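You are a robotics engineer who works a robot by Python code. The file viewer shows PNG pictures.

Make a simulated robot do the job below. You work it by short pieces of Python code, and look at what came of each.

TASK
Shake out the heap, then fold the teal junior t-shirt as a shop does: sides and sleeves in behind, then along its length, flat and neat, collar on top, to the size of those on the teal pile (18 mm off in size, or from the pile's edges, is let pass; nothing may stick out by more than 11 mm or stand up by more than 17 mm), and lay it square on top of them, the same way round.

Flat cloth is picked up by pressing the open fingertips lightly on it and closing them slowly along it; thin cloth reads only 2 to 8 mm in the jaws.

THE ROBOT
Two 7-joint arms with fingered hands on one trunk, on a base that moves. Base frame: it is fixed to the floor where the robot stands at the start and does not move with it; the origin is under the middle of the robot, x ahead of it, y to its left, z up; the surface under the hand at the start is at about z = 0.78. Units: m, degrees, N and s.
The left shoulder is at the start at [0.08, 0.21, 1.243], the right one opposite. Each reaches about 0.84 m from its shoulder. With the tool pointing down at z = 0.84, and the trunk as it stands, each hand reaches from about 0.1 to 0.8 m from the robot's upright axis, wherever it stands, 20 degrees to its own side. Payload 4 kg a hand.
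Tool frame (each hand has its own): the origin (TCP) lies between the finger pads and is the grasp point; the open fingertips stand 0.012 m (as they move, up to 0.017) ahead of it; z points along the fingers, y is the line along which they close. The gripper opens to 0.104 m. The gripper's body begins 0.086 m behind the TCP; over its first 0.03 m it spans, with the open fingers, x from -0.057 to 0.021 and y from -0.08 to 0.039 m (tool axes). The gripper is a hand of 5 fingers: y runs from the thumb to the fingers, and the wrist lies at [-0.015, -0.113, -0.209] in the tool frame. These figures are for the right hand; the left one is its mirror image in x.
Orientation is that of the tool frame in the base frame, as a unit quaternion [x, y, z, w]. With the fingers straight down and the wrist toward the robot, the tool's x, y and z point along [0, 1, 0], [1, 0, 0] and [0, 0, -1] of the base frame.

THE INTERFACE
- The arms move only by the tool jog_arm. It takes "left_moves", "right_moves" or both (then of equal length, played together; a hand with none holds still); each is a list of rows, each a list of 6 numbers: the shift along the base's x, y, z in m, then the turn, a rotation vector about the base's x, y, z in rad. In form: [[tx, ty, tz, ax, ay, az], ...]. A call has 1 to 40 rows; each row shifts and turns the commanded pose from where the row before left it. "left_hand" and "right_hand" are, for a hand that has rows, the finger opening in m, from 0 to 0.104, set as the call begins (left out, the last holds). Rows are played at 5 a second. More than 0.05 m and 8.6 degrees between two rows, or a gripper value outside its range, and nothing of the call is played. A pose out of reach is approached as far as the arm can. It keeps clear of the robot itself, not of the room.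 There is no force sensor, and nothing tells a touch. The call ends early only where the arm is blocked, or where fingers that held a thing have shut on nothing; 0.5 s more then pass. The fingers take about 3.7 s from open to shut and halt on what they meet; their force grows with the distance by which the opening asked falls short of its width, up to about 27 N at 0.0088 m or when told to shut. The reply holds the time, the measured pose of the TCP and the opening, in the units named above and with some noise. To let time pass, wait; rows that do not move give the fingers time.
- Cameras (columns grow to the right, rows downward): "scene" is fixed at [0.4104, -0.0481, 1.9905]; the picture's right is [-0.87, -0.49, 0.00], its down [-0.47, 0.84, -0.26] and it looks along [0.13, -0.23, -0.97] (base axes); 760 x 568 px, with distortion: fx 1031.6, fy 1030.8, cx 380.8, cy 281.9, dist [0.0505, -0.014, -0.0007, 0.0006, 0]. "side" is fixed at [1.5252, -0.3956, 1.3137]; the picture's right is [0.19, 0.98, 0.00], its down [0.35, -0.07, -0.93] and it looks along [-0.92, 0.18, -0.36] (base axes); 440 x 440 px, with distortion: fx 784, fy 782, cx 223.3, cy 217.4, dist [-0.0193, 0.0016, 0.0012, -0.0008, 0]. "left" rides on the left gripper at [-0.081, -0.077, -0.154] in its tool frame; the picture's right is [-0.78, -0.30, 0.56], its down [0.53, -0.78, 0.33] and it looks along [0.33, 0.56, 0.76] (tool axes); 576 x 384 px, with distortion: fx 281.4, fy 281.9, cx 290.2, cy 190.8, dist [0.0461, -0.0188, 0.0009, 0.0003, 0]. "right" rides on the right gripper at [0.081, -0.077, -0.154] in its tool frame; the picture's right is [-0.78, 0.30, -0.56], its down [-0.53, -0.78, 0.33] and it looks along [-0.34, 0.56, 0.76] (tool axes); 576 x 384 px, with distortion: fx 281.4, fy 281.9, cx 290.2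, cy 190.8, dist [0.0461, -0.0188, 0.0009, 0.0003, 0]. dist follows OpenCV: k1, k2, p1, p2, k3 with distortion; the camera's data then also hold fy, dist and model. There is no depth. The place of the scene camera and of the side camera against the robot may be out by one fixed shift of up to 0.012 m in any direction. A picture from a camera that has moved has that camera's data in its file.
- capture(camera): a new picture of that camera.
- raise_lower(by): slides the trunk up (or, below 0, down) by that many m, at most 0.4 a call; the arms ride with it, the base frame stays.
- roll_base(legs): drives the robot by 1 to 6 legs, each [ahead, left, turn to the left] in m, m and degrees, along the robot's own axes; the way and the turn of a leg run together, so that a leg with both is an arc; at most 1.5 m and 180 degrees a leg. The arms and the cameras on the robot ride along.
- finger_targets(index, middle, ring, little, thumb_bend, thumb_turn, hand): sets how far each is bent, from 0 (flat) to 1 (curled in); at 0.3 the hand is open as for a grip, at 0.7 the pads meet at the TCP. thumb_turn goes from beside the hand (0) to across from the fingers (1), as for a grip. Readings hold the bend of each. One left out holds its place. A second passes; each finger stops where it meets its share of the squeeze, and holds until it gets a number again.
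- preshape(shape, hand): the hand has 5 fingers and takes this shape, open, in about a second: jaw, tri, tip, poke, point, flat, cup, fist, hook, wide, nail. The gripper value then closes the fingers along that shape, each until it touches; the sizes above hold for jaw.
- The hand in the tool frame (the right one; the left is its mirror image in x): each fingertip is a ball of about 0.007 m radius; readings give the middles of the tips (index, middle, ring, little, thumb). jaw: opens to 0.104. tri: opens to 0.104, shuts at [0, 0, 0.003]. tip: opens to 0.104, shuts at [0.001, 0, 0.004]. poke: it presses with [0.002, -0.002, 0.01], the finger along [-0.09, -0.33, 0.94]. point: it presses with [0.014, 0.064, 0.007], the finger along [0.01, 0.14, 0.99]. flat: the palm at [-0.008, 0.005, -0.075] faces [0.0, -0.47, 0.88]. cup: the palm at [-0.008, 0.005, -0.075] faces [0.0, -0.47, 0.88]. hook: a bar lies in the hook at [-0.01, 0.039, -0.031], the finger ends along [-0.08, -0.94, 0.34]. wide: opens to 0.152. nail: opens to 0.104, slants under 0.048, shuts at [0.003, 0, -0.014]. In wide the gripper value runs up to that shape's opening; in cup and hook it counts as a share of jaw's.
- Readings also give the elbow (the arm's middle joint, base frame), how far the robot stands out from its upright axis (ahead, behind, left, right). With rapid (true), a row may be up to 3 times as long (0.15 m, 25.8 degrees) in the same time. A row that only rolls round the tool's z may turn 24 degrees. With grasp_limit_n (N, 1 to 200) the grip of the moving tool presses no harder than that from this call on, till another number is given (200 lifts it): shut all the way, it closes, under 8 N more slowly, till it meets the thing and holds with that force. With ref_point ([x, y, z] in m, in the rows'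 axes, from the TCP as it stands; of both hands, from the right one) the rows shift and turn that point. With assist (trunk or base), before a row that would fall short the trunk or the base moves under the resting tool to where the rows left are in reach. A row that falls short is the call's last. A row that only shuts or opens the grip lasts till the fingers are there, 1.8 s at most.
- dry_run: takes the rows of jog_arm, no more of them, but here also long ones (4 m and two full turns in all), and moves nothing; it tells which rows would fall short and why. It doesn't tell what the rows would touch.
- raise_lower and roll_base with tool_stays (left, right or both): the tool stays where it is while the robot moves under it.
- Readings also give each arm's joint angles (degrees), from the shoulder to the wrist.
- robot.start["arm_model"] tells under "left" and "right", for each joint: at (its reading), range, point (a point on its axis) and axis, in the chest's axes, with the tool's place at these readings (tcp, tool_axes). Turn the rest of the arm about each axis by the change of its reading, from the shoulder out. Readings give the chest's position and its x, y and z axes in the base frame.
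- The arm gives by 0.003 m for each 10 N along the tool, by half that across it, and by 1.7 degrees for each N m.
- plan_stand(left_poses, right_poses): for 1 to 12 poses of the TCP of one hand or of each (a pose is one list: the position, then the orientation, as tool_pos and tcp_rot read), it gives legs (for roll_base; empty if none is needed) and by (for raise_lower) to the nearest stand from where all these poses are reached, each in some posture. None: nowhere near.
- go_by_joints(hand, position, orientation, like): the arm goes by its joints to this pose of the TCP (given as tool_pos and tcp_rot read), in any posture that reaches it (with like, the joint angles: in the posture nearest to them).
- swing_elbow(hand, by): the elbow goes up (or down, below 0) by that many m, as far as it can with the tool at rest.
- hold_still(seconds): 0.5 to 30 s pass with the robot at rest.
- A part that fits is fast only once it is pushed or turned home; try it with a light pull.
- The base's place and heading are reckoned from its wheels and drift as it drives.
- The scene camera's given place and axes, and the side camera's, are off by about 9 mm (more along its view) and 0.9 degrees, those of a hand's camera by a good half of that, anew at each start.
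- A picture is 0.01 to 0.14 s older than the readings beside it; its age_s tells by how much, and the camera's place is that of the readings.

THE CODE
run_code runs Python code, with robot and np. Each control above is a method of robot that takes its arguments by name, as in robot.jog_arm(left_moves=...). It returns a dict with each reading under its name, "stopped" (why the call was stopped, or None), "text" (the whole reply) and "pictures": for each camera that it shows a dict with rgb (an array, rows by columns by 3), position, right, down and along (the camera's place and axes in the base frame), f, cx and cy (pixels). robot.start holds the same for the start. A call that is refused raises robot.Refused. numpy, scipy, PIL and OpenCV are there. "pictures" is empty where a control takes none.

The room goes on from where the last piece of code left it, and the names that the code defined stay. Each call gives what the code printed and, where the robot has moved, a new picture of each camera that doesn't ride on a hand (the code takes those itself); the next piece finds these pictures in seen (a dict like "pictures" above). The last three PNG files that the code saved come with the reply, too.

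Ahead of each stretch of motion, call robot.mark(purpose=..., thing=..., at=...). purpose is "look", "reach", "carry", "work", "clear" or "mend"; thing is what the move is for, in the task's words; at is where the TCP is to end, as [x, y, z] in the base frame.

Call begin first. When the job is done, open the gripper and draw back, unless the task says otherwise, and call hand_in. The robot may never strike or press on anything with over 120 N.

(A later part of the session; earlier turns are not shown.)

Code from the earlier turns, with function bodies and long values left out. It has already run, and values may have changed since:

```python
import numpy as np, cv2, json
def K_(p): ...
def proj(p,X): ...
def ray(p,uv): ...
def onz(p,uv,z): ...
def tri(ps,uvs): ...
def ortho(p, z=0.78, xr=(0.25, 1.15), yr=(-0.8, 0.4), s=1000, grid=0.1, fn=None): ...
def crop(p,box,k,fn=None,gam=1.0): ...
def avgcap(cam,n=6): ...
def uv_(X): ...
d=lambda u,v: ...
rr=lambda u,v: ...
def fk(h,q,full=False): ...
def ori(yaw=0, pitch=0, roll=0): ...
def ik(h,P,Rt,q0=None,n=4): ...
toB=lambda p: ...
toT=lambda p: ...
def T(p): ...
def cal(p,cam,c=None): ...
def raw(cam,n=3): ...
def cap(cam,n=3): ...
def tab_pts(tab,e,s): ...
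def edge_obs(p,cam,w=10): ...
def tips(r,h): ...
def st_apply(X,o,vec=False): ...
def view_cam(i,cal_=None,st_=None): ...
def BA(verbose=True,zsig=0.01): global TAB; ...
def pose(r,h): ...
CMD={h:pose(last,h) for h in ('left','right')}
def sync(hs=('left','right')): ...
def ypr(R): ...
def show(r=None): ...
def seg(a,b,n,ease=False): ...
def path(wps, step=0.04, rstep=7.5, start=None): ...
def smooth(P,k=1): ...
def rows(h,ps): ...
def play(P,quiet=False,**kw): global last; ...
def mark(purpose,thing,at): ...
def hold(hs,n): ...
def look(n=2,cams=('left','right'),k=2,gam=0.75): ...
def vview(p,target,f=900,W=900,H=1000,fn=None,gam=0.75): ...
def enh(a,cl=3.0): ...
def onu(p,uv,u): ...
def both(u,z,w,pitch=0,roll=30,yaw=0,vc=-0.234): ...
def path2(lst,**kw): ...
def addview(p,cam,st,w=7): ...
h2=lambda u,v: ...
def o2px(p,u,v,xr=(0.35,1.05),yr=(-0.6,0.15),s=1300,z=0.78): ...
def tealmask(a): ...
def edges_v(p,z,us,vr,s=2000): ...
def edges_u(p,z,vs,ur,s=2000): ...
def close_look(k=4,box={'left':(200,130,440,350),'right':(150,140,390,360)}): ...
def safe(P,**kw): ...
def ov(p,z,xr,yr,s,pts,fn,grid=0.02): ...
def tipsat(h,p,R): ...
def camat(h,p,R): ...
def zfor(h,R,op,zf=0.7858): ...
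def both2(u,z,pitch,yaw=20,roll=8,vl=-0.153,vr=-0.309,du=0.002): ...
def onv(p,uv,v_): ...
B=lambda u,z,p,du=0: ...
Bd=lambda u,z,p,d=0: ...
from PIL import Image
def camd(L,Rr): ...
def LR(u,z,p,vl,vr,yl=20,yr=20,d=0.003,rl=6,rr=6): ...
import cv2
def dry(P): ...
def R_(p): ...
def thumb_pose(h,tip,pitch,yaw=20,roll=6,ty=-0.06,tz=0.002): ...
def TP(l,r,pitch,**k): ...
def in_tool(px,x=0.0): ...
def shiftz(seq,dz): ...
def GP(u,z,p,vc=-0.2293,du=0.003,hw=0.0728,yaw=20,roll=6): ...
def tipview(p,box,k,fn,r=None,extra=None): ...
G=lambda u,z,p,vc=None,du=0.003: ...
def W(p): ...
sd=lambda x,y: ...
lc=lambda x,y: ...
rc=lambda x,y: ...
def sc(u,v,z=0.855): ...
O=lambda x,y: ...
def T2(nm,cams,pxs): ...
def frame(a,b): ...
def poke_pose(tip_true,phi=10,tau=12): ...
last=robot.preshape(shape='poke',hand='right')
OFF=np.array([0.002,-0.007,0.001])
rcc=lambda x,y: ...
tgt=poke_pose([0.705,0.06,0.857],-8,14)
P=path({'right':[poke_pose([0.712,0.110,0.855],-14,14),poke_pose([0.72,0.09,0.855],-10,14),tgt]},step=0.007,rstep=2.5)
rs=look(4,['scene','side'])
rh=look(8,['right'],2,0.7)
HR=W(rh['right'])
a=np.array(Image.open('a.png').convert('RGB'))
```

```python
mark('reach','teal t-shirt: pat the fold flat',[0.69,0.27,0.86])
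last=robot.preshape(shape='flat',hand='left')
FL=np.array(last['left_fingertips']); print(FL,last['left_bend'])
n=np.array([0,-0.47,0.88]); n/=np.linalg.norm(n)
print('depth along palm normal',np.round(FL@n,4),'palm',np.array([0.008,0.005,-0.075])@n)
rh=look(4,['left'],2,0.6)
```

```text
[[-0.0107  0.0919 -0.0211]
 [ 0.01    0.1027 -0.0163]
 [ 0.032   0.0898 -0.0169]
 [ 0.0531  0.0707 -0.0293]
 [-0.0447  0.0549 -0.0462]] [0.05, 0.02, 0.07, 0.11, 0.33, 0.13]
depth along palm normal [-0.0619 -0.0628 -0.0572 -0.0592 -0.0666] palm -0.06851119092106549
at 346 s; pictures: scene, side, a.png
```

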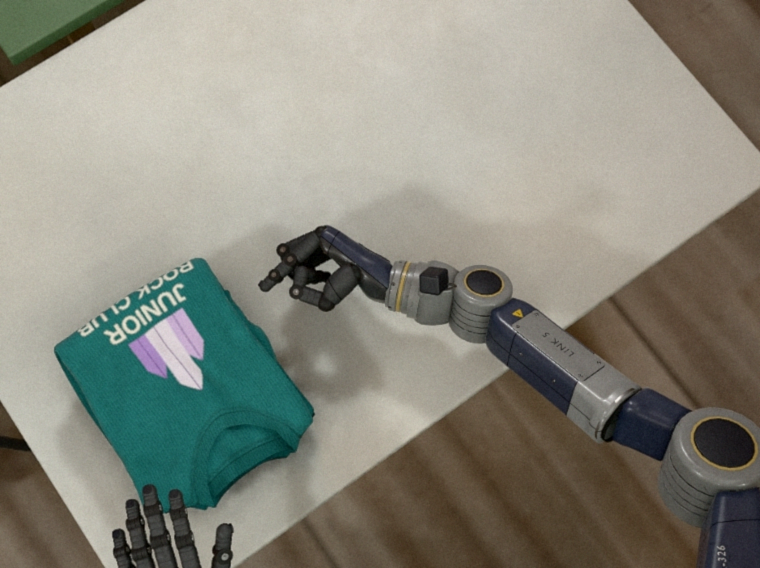

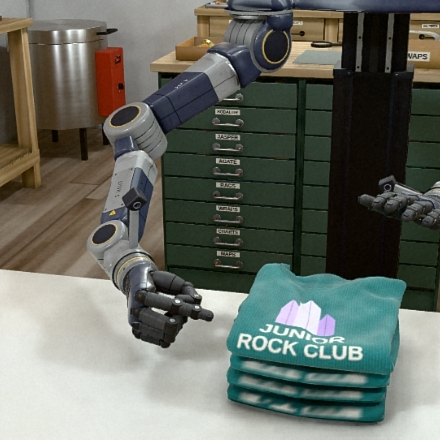

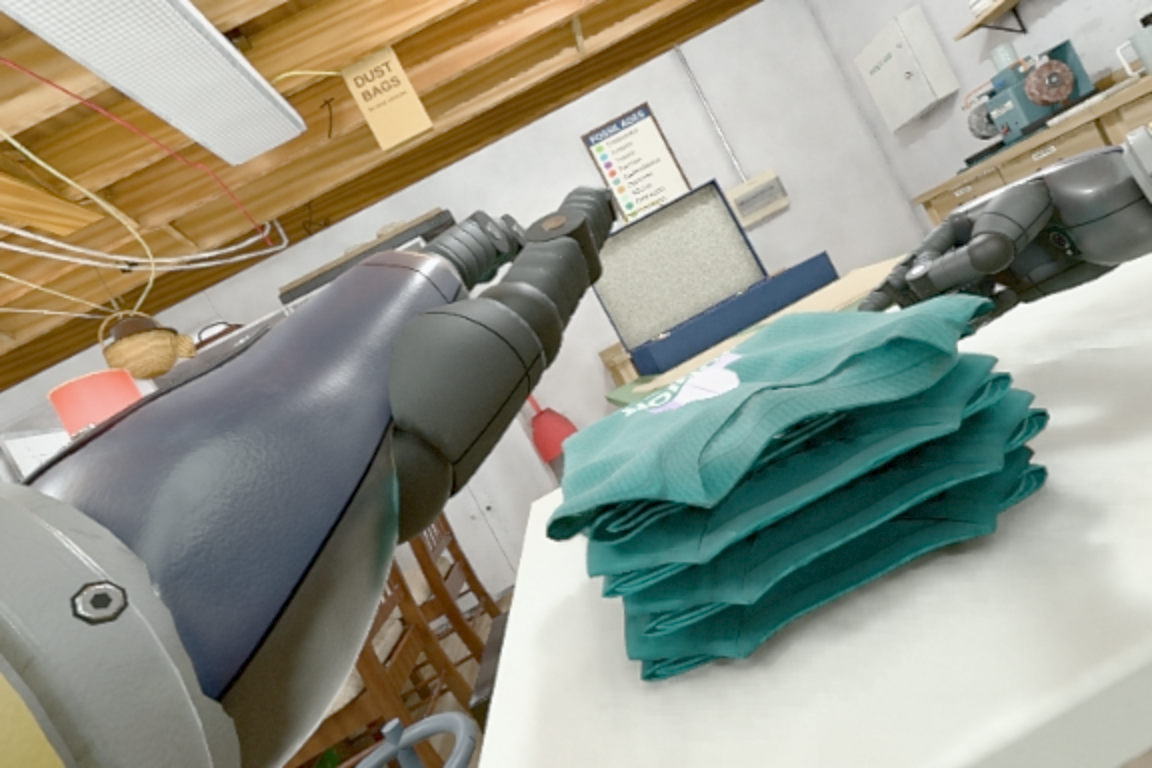

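```python
HL0=W(rh['left'])
for px,u in [((790,315),0.70),((860,312),0.62),((950,294),0.55),((578,432),0.76),((700,362),0.76),((740,345),0.74)]:
    print(px,np.round(onu(HL0,h2(*px),u)[0],3))
def flat_pose(h,tip_true,yaw,pitch=28,roll=0):
    t=FL[1].copy()
    if h=='right': t[0]*=-1
    R=ori(yaw,pitch,roll)
    return (np.array(tip_true)-OFF-R@t,R)
hov=flat_pose('left',[0.785,0.228,0.90],-25)
dn=flat_pose('left',[0.785,0.228,0.854],-25)
print('tips',np.round(dn[0]+OFF+FL@dn[1].T,3)); print('cam',np.round(camat('left',*dn),3),'wrist',np.round(dn[0]+dn[1]@np.array([0.015,-0.113,-0.209]),3))
print('tcp',hov[0].round(3),dn[0].round(3))
mid=flat_pose('left',[0.68,0.245,0.955],-22,42)
P=path({'left':[mid,hov]},step=0.03,rstep=6)
for p_,R in P['left']:
    cs=np.array([[0.008,0.005,-0.075],[-0.02,-0.052,-0.09],[0,-0.052,-0.129]])
    print(np.round(p_,3),np.round((p_+cs@R.T)[:,[0,2]],3).tolist())
P2=path({'left':[flat_pose('left',[0.785,0.228,0.878],-25)]},step=0.012,start={'left':hov})
P3=path({'left':[dn]},step=0.005,start={'left':P2['left'][-1]})
P={'left':P['left']+P2['left']+P3['left']}
print(dry(P)[:300])
```

```text
(790, 315) [0.7   0.11  0.881]
(860, 312) [0.62  0.109 0.873]
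(950, 294) [0.55  0.11  0.873]
(578, 432) [0.76  0.273 0.874]
(700, 362) [0.76  0.164 0.877]
(740, 345) [0.74  0.137 0.876]
tips [[0.766 0.214 0.853]
 [0.785 0.228 0.854]
 [0.784 0.253 0.848]
 [0.772 0.282 0.85 ]
 [0.711 0.202 0.858]]
cam [0.542 0.247 0.89 ] wrist [0.531 0.358 0.922]
tcp [0.704 0.261 0.836] [0.704 0.261 0.79 ]
[0.536 0.272 0.878] [[0.487, 0.928], [0.433, 0.895], [0.411, 0.917]]
[0.562 0.27  0.877] [[0.516, 0.93], [0.46, 0.898], [0.44, 0.923]]
[0.588 0.269 0.875] [[0.545, 0.931], [0.487, 0.902], [0.469, 0.929]]
[0.614 0.267 0.873] [[0.574, 0.932], [0.514, 0.905], [0.498, 0.934]]
[0.636 0.266 0.864] [[0.6, 0.926], [0.539, 0.902], [0.524, 0.933]]
[0.659 0.264 0.855] [[0.626, 0.919], [0.564, 0.899], [0.552, 0.931]]
[0.681 0.263 0.846] [[0.652, 0.912], [0.59, 0.895], [0.579, 0.928]]
[0.704 0.261 0.836] [[0.679, 0.905], [0.615, 0.891], [0.607, 0.926]]
every row is in reach
left fingertips at the last pose, as now bent (base frame): [[0.784, -0.123, 0.853], [0.808, -0.119, 0.853], [0.817, -0.095, 0.848], [0.818, -0.064, 0.85], [0.729, -0.11, 0.857]]
at 346 s; pictures: scene, side
```

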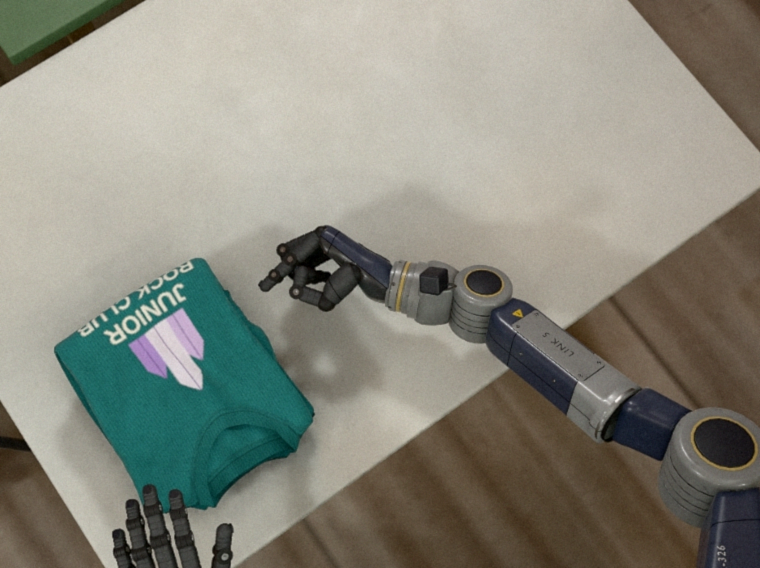

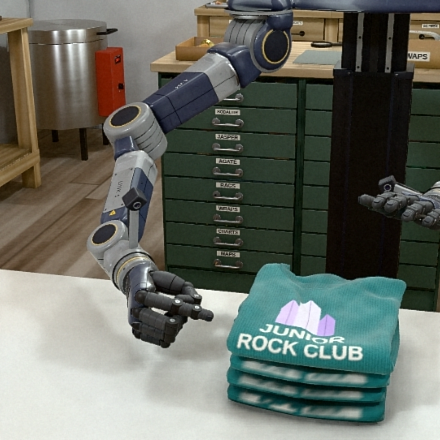

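```python
best=None
for rl in (-6,-3,0,3,6):
    d=flat_pose('left',[0.783,0.232,0.855],-25,24,rl); print(rl,np.round((d[0]+OFF+FL@d[1].T)[:,2],3),np.round(camat('left',*d),3))
sp=lambda rl:np.ptp((FL[:4]@ori(-25,24,rl).T)[:,2])
rl=min((-6,-3,0,3,6),key=sp); print('roll',rl)
FPo=lambda z:flat_pose('left',[0.783,0.232,z],-25,24,rl)
mid=flat_pose('left',[0.68,0.245,0.955],-22,41,rl/2-3)
P=path({'left':[mid,FPo(0.90)]},step=0.03,rstep=6)
P2=path({'left':[FPo(0.878)]},step=0.012,start={'left':P['left'][-1]})
P3=path({'left':[FPo(0.854)]},step=0.005,start={'left':P2['left'][-1]})
P={'left':P['left']+P2['left']+P3['left']}
before=rs
mark('work','teal t-shirt: pat the fold flat',FPo(0.854)[0].tolist())
safe(P)
print(np.round(tips(last,'left')+OFF,3),last['left_bend'])
rs=look(4,['scene','side'])
crop(rs['side'],(170,240,420,430),4,'b.png',0.7)
ortho(rs['scene'],0.86,(0.50,0.84),(0.03,0.37),2800,0.02,'c.png')
```

```text
-6 [0.857 0.855 0.848 0.849 0.869] [0.546 0.255 0.916]
-3 [0.856 0.855 0.849 0.852 0.866] [0.544 0.252 0.911]
0 [0.855 0.855 0.85  0.854 0.863] [0.543 0.25  0.907]
3 [0.854 0.855 0.851 0.856 0.86 ] [0.542 0.247 0.902]
6 [0.853 0.855 0.853 0.858 0.857] [0.541 0.245 0.897]
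roll 3
t 349.3 stopped None chest z 1.1089
  left [0.6986 0.2682 0.7977] ypr [-25.1  24.1   2.8] err [-0.4 -1.3  1.8] open 0.0961 q [  24   77 -106   63   28  -18   61] elb [0.32 0.55 1.04]
  right [0.701  0.0624 0.8553] ypr [ 6.8 18.2 81.3] err [-0.7 -1.6  0.4] open 0.0 q [ 39  62 -92  44   4  34 142] elb [ 0.27 -0.19  0.97]
[[0.765 0.215 0.86 ]
 [0.786 0.23  0.862]
 [0.785 0.254 0.863]
 [0.771 0.286 0.864]
 [0.712 0.209 0.863]] [0.0, 0.0, 0.0, 0.01, 0.7, 0.0]
at 349 s; pictures: scene, side, a.png, b.png, c.png
```

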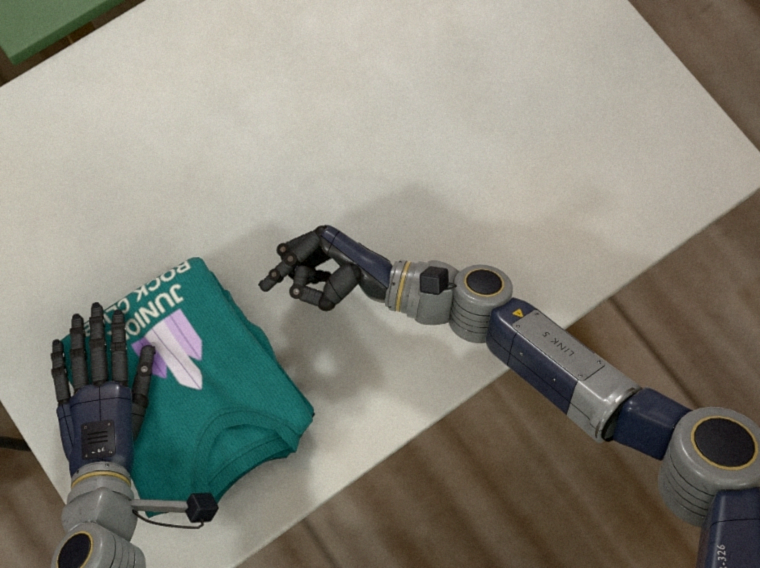

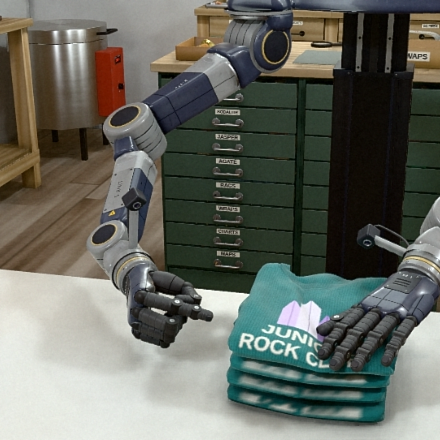

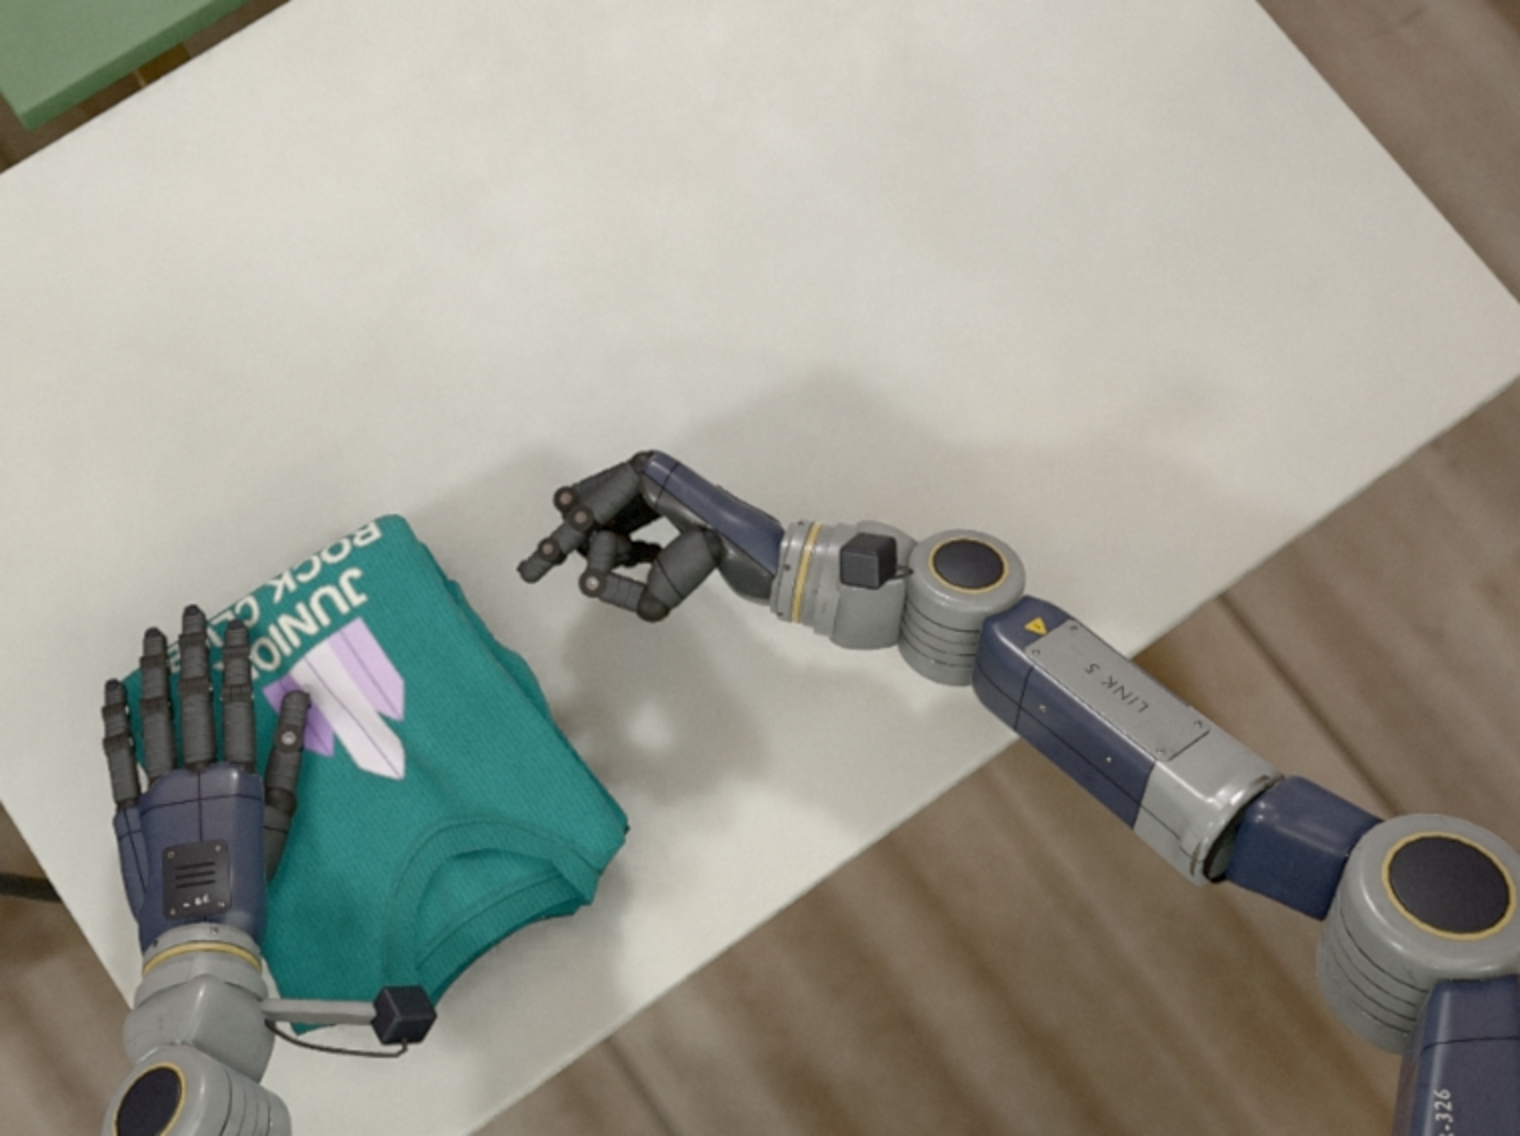

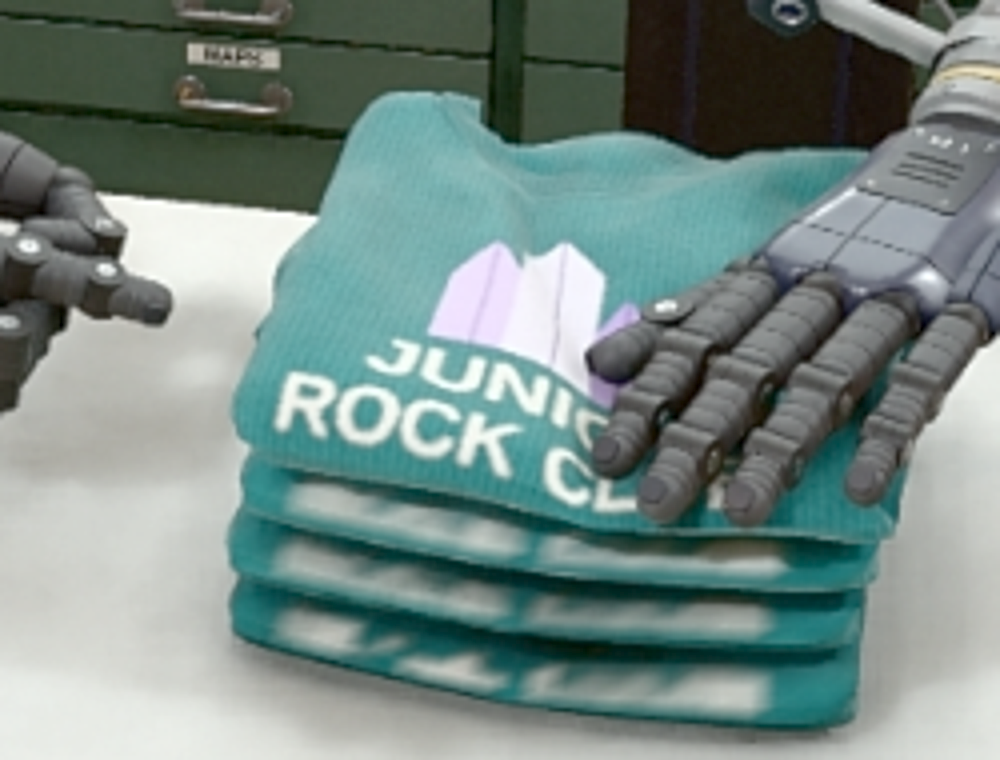

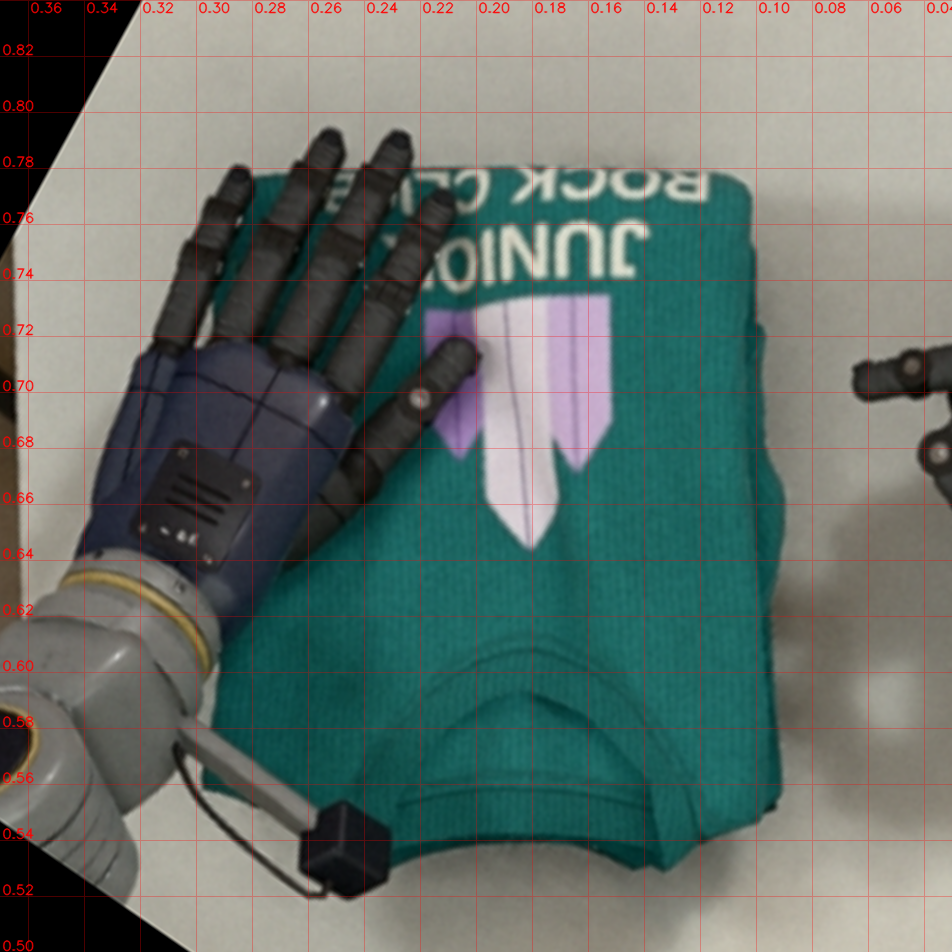

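```python
FL=np.array(last['left_fingertips']); print(FL)
p0,R0=CMD['left']
P={'left':[(p0-[0,0,0.002],R0),(p0-[0,0,0.004],R0),(p0-[0,0,0.004],R0),(p0-[0,0,0.004],R0)]}
play(P)
print(np.round(tips(last,'left')+OFF,3))
mark('clear','teal t-shirt: lift the hand off the fold',(p0+[-0.02,0,0.05]).tolist())
P=path({'left':[(p0+[0,0,0.025],R0),(p0+[-0.02,0.0,0.05],R0)]},step=0.012)
safe(P)
rs=look(6,['scene','side'])
crop(rs['side'],(170,240,420,430),4,'b.png',0.7)
crop(before['side'],(170,240,420,430),4,'a.png',0.7)
ortho(rs['scene'],0.86,(0.50,0.84),(0.03,0.37),2800,0.02,'c.png')
```

```text
[[-0.0119  0.0961 -0.0248]
 [ 0.011   0.1078 -0.0204]
 [ 0.0321  0.0985 -0.0242]
 [ 0.0554  0.0745 -0.0356]
 [-0.0397  0.0562 -0.047 ]]
t 350.6 stopped None chest z 1.1089
  left [0.6988 0.2677 0.7951] ypr [-25.2  24.3   2.8] err [-0.2 -1.8  3.2] open 0.0961 q [  24   76 -105   62   27  -17   61] elb [0.32 0.55 1.04]
  right [0.7008 0.0624 0.8554] ypr [ 6.8 18.2 81.3] err [-1.  -1.6  0.5] open 0.0 q [ 39  62 -92  44   4  34 142] elb [ 0.27 -0.19  0.97]
[[0.764 0.215 0.858]
 [0.784 0.23  0.859]
 [0.786 0.254 0.86 ]
 [0.771 0.285 0.863]
 [0.711 0.206 0.86 ]]
t 352.2 stopped None chest z 1.1098
  left [0.6776 0.2681 0.8465] ypr [-25.1  24.    2.9] err [-1.4 -1.4  0.6] open 0.0 q [  28   84 -106   74   32  -23   62] elb [0.32 0.57 1.08]
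  right [0.7011 0.0625 0.8553] ypr [ 6.8 18.2 81.3] err [-0.7 -1.5  0.4] open 0.0 q [ 39  62 -92  44   4  34 142] elb [ 0.27 -0.19  0.97]
at 352 s; pictures: scene, side, b.png, a.png, c.png
```

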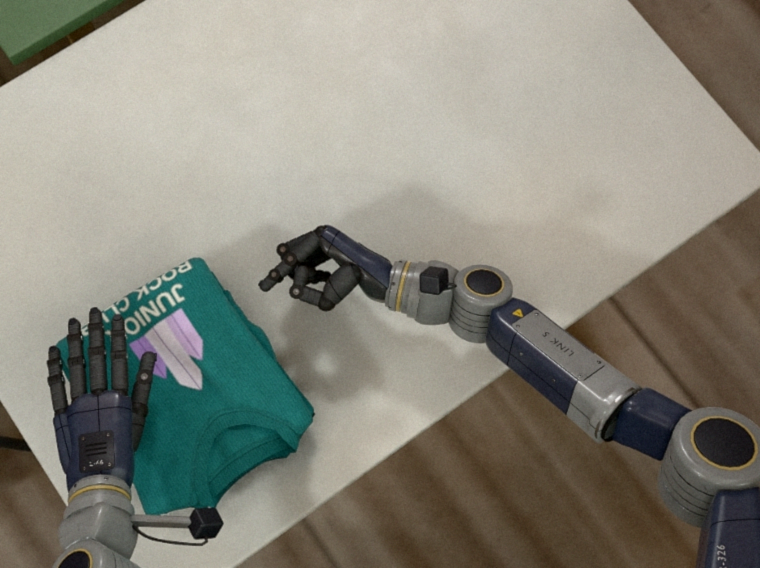

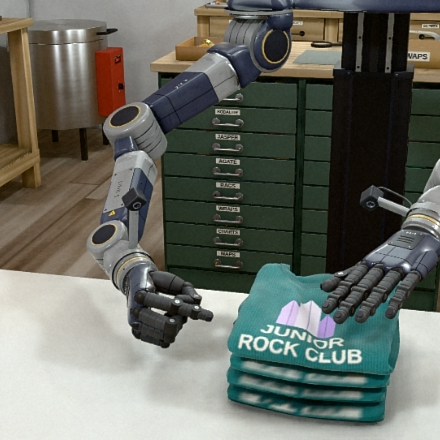

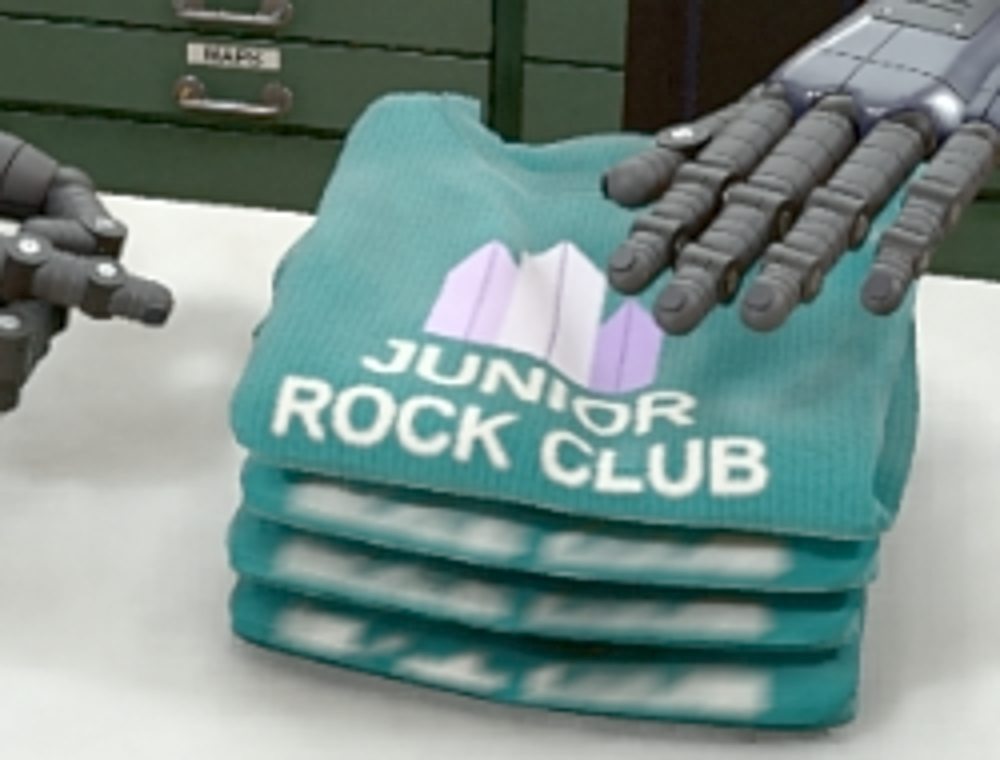

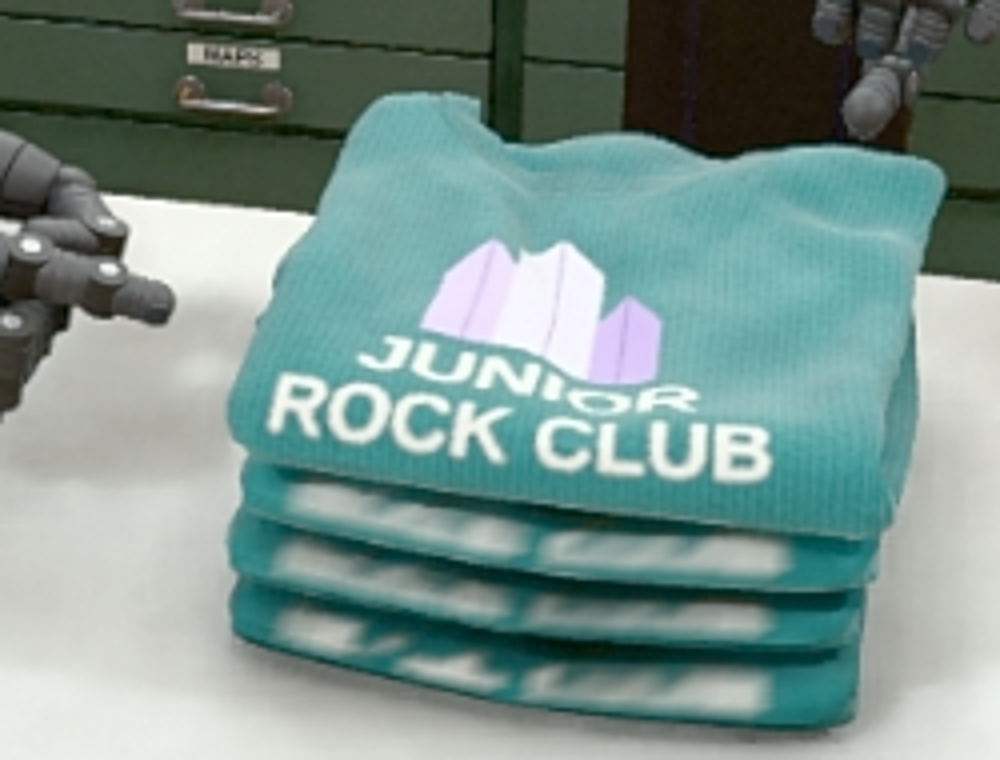

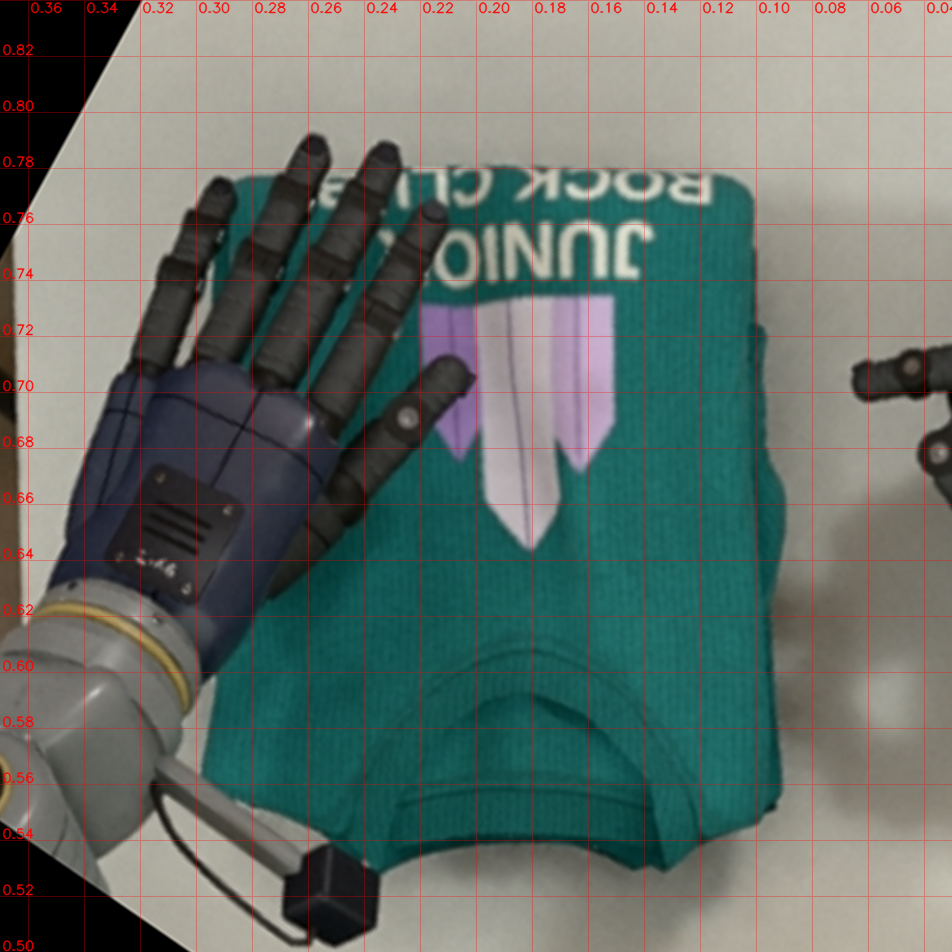

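```python
tgt=poke_pose([0.66,0.116,0.855],-14,14)
mark('work','teal t-shirt: tuck in the sleeve edge',tgt[0].tolist())
P=path({'right':[poke_pose([0.675,0.066,0.855],-10,14),poke_pose([0.657,0.078,0.852],-12,14)]},step=0.013,rstep=4)
P2=path({'right':[poke_pose([0.657,0.098,0.853],-14,14),tgt]},step=0.005,start={'right':P['right'][-1]})
P={'right':P['right']+P2['right']}
safe(P)
print(np.round(tips(last,'right')+OFF,3))
rs=look(4,['scene','side'])
rh=look(8,['right'],2,0.7); HR=W(rh['right'])
vview(HR,np.array([0.68,0.095,0.85]),1200,1100,800,'a.png',0.9)
crop(rs['side'],(170,240,420,430),4,'b.png',0.7)
ortho(rs['scene'],0.86,(0.50,0.84),(0.0,0.34),2800,0.02,'c.png')
```

```text
t 355.2 stopped None chest z 1.1098
  left [0.6782 0.2686 0.8463] ypr [-25.1  24.    2.9] err [-0.8 -0.9  0.4] open 0.0 q [  28   84 -106   73   32  -23   62] elb [0.32 0.57 1.08]
  right [0.6562 0.1185 0.8529] ypr [13.2 18.5 81.1] err [-0.9 -1.4 -0. ] open 0.0 q [ 42  60 -94  55   2  31 141] elb [ 0.26 -0.19  0.96]
[[0.659 0.115 0.857]
 [0.652 0.064 0.852]
 [0.647 0.055 0.837]
 [0.646 0.046 0.826]
 [0.651 0.072 0.866]]
at 365 s; pictures: scene, side, a.png, b.png, c.png
```

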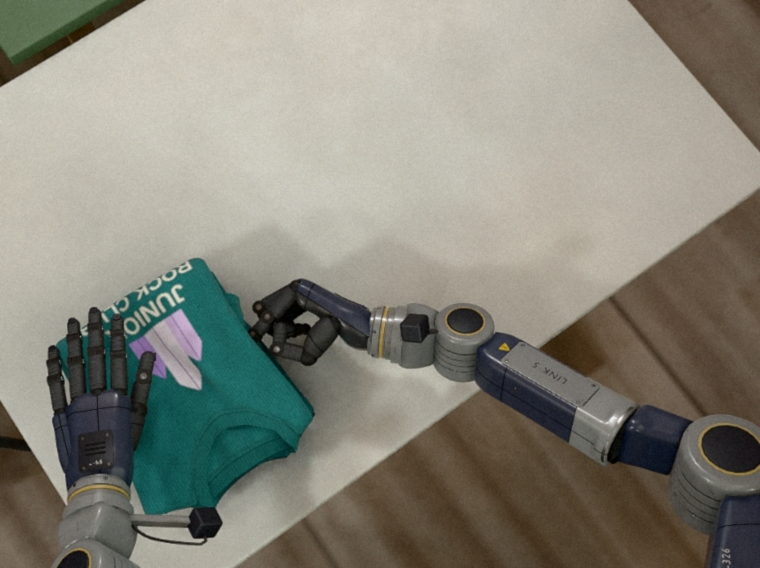

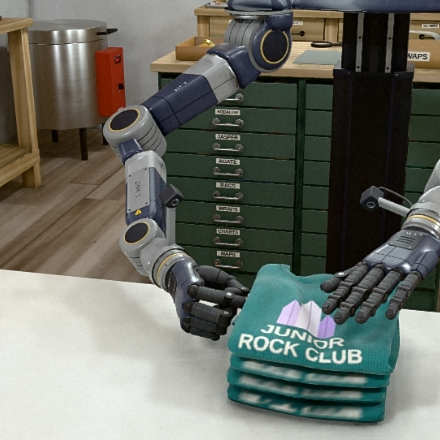

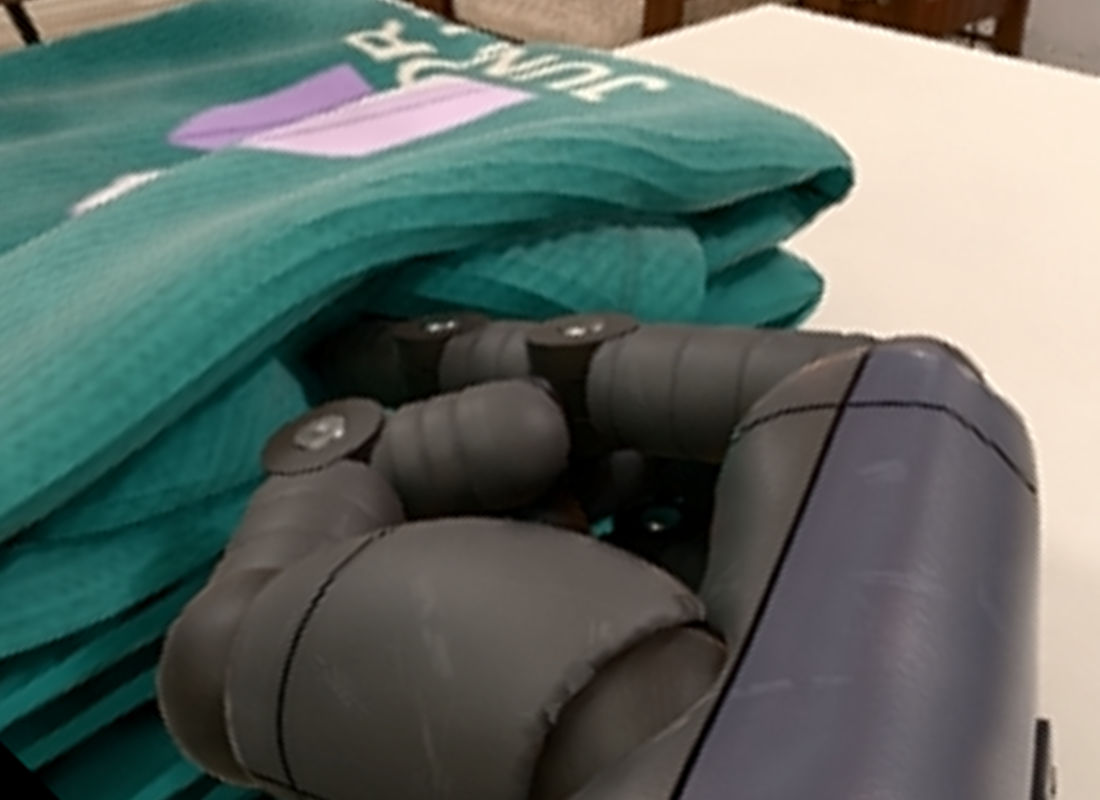

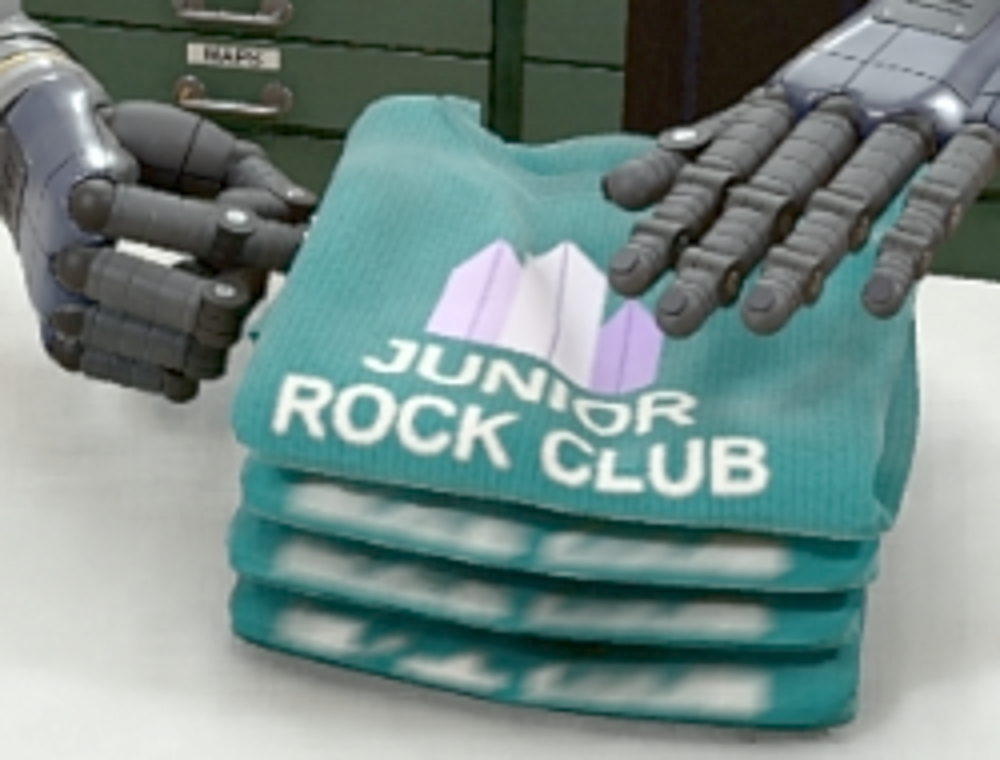

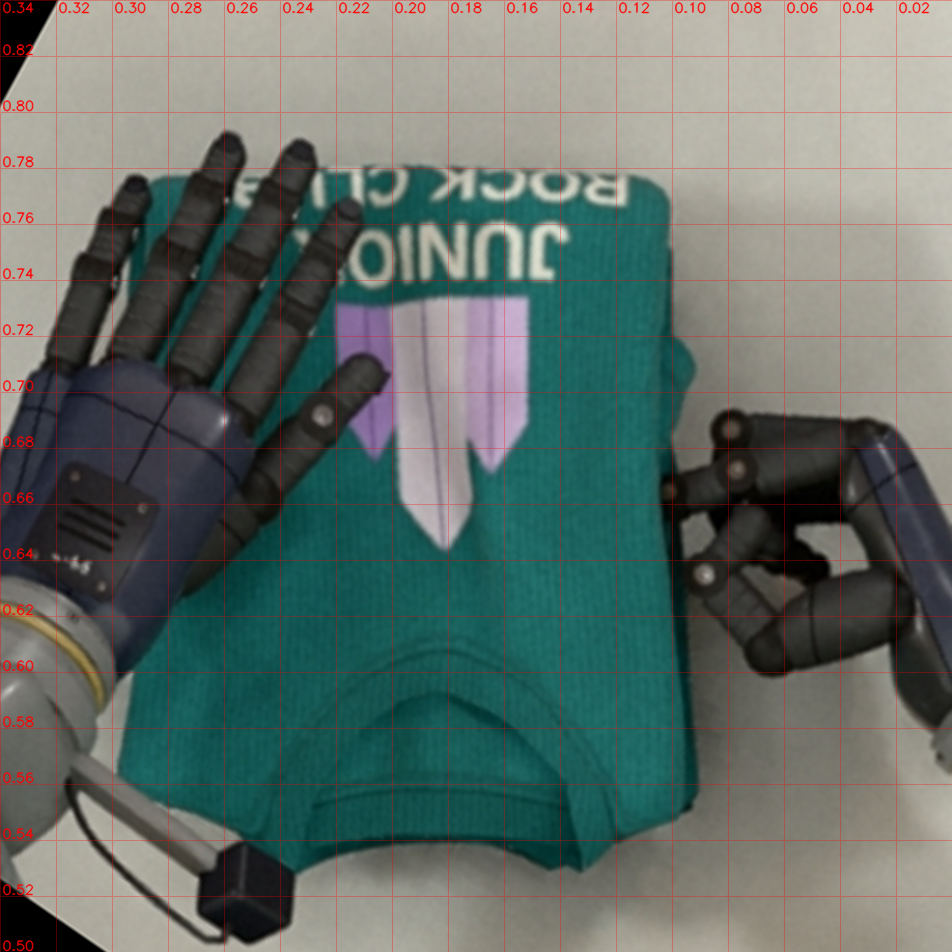

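```python
mark('work','teal t-shirt: tuck in the sleeve edge',poke_pose([0.666,0.133,0.857],2,12)[0].tolist())
last=robot.finger_targets(thumb_bend=0.65,thumb_turn=0.1,hand='right')
print(last['right_fingertips'],last['right_bend'])
print(np.round(tips(last,'right')+OFF,3))
TIP=np.array(last['right_fingertips'][0])
P=path({'right':[poke_pose([0.666,0.133,0.857],2,12)]},step=0.005,rstep=3)
safe(P)
print(np.round(tips(last,'right')+OFF,3))
rs=look(4,['scene','side'])
rh=look(8,['right'],2,0.7); HR=W(rh['right'])
vview(HR,np.array([0.68,0.095,0.85]),1100,1100,800,'a.png',0.9)
crop(rs['side'],(170,240,420,430),4,'b.png',0.7)
ortho(rs['scene'],0.86,(0.50,0.84),(0.0,0.34),2800,0.02,'c.png')
```

```text
[[0.002, 0.0011, 0.0033], [-0.0088, -0.0025, -0.0468], [-0.0254, -0.0067, -0.0558], [-0.0365, -0.0081, -0.0628], [0.0416, -0.0072, -0.0101]] [0.7, 0.93, 0.95, 0.96, 0.65, 0.73]
[[0.659 0.115 0.855]
 [0.651 0.064 0.852]
 [0.647 0.053 0.836]
 [0.645 0.045 0.826]
 [0.648 0.108 0.896]]
t 368.8 stopped None chest z 1.1098
  left [0.6782 0.2686 0.8463] ypr [-25.1  24.    2.9] err [-0.8 -0.9  0.4] open 0.0 q [  28   84 -107   73   32  -23   62] elb [0.32 0.57 1.08]
  right [0.6606 0.1349 0.8548] ypr [-2.4 19.1 82.9] err [-1.2 -2.2  0.5] open 0.0597 q [ 44  44 -81  69   1   7 127] elb [ 0.21 -0.16  0.89]
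[[0.664 0.131 0.858]
 [0.643 0.085 0.852]
 [0.636 0.076 0.837]
 [0.632 0.068 0.827]
 [0.647 0.12  0.93 ]]
at 369 s; pictures: scene, side, a.png, b.png, c.png
```

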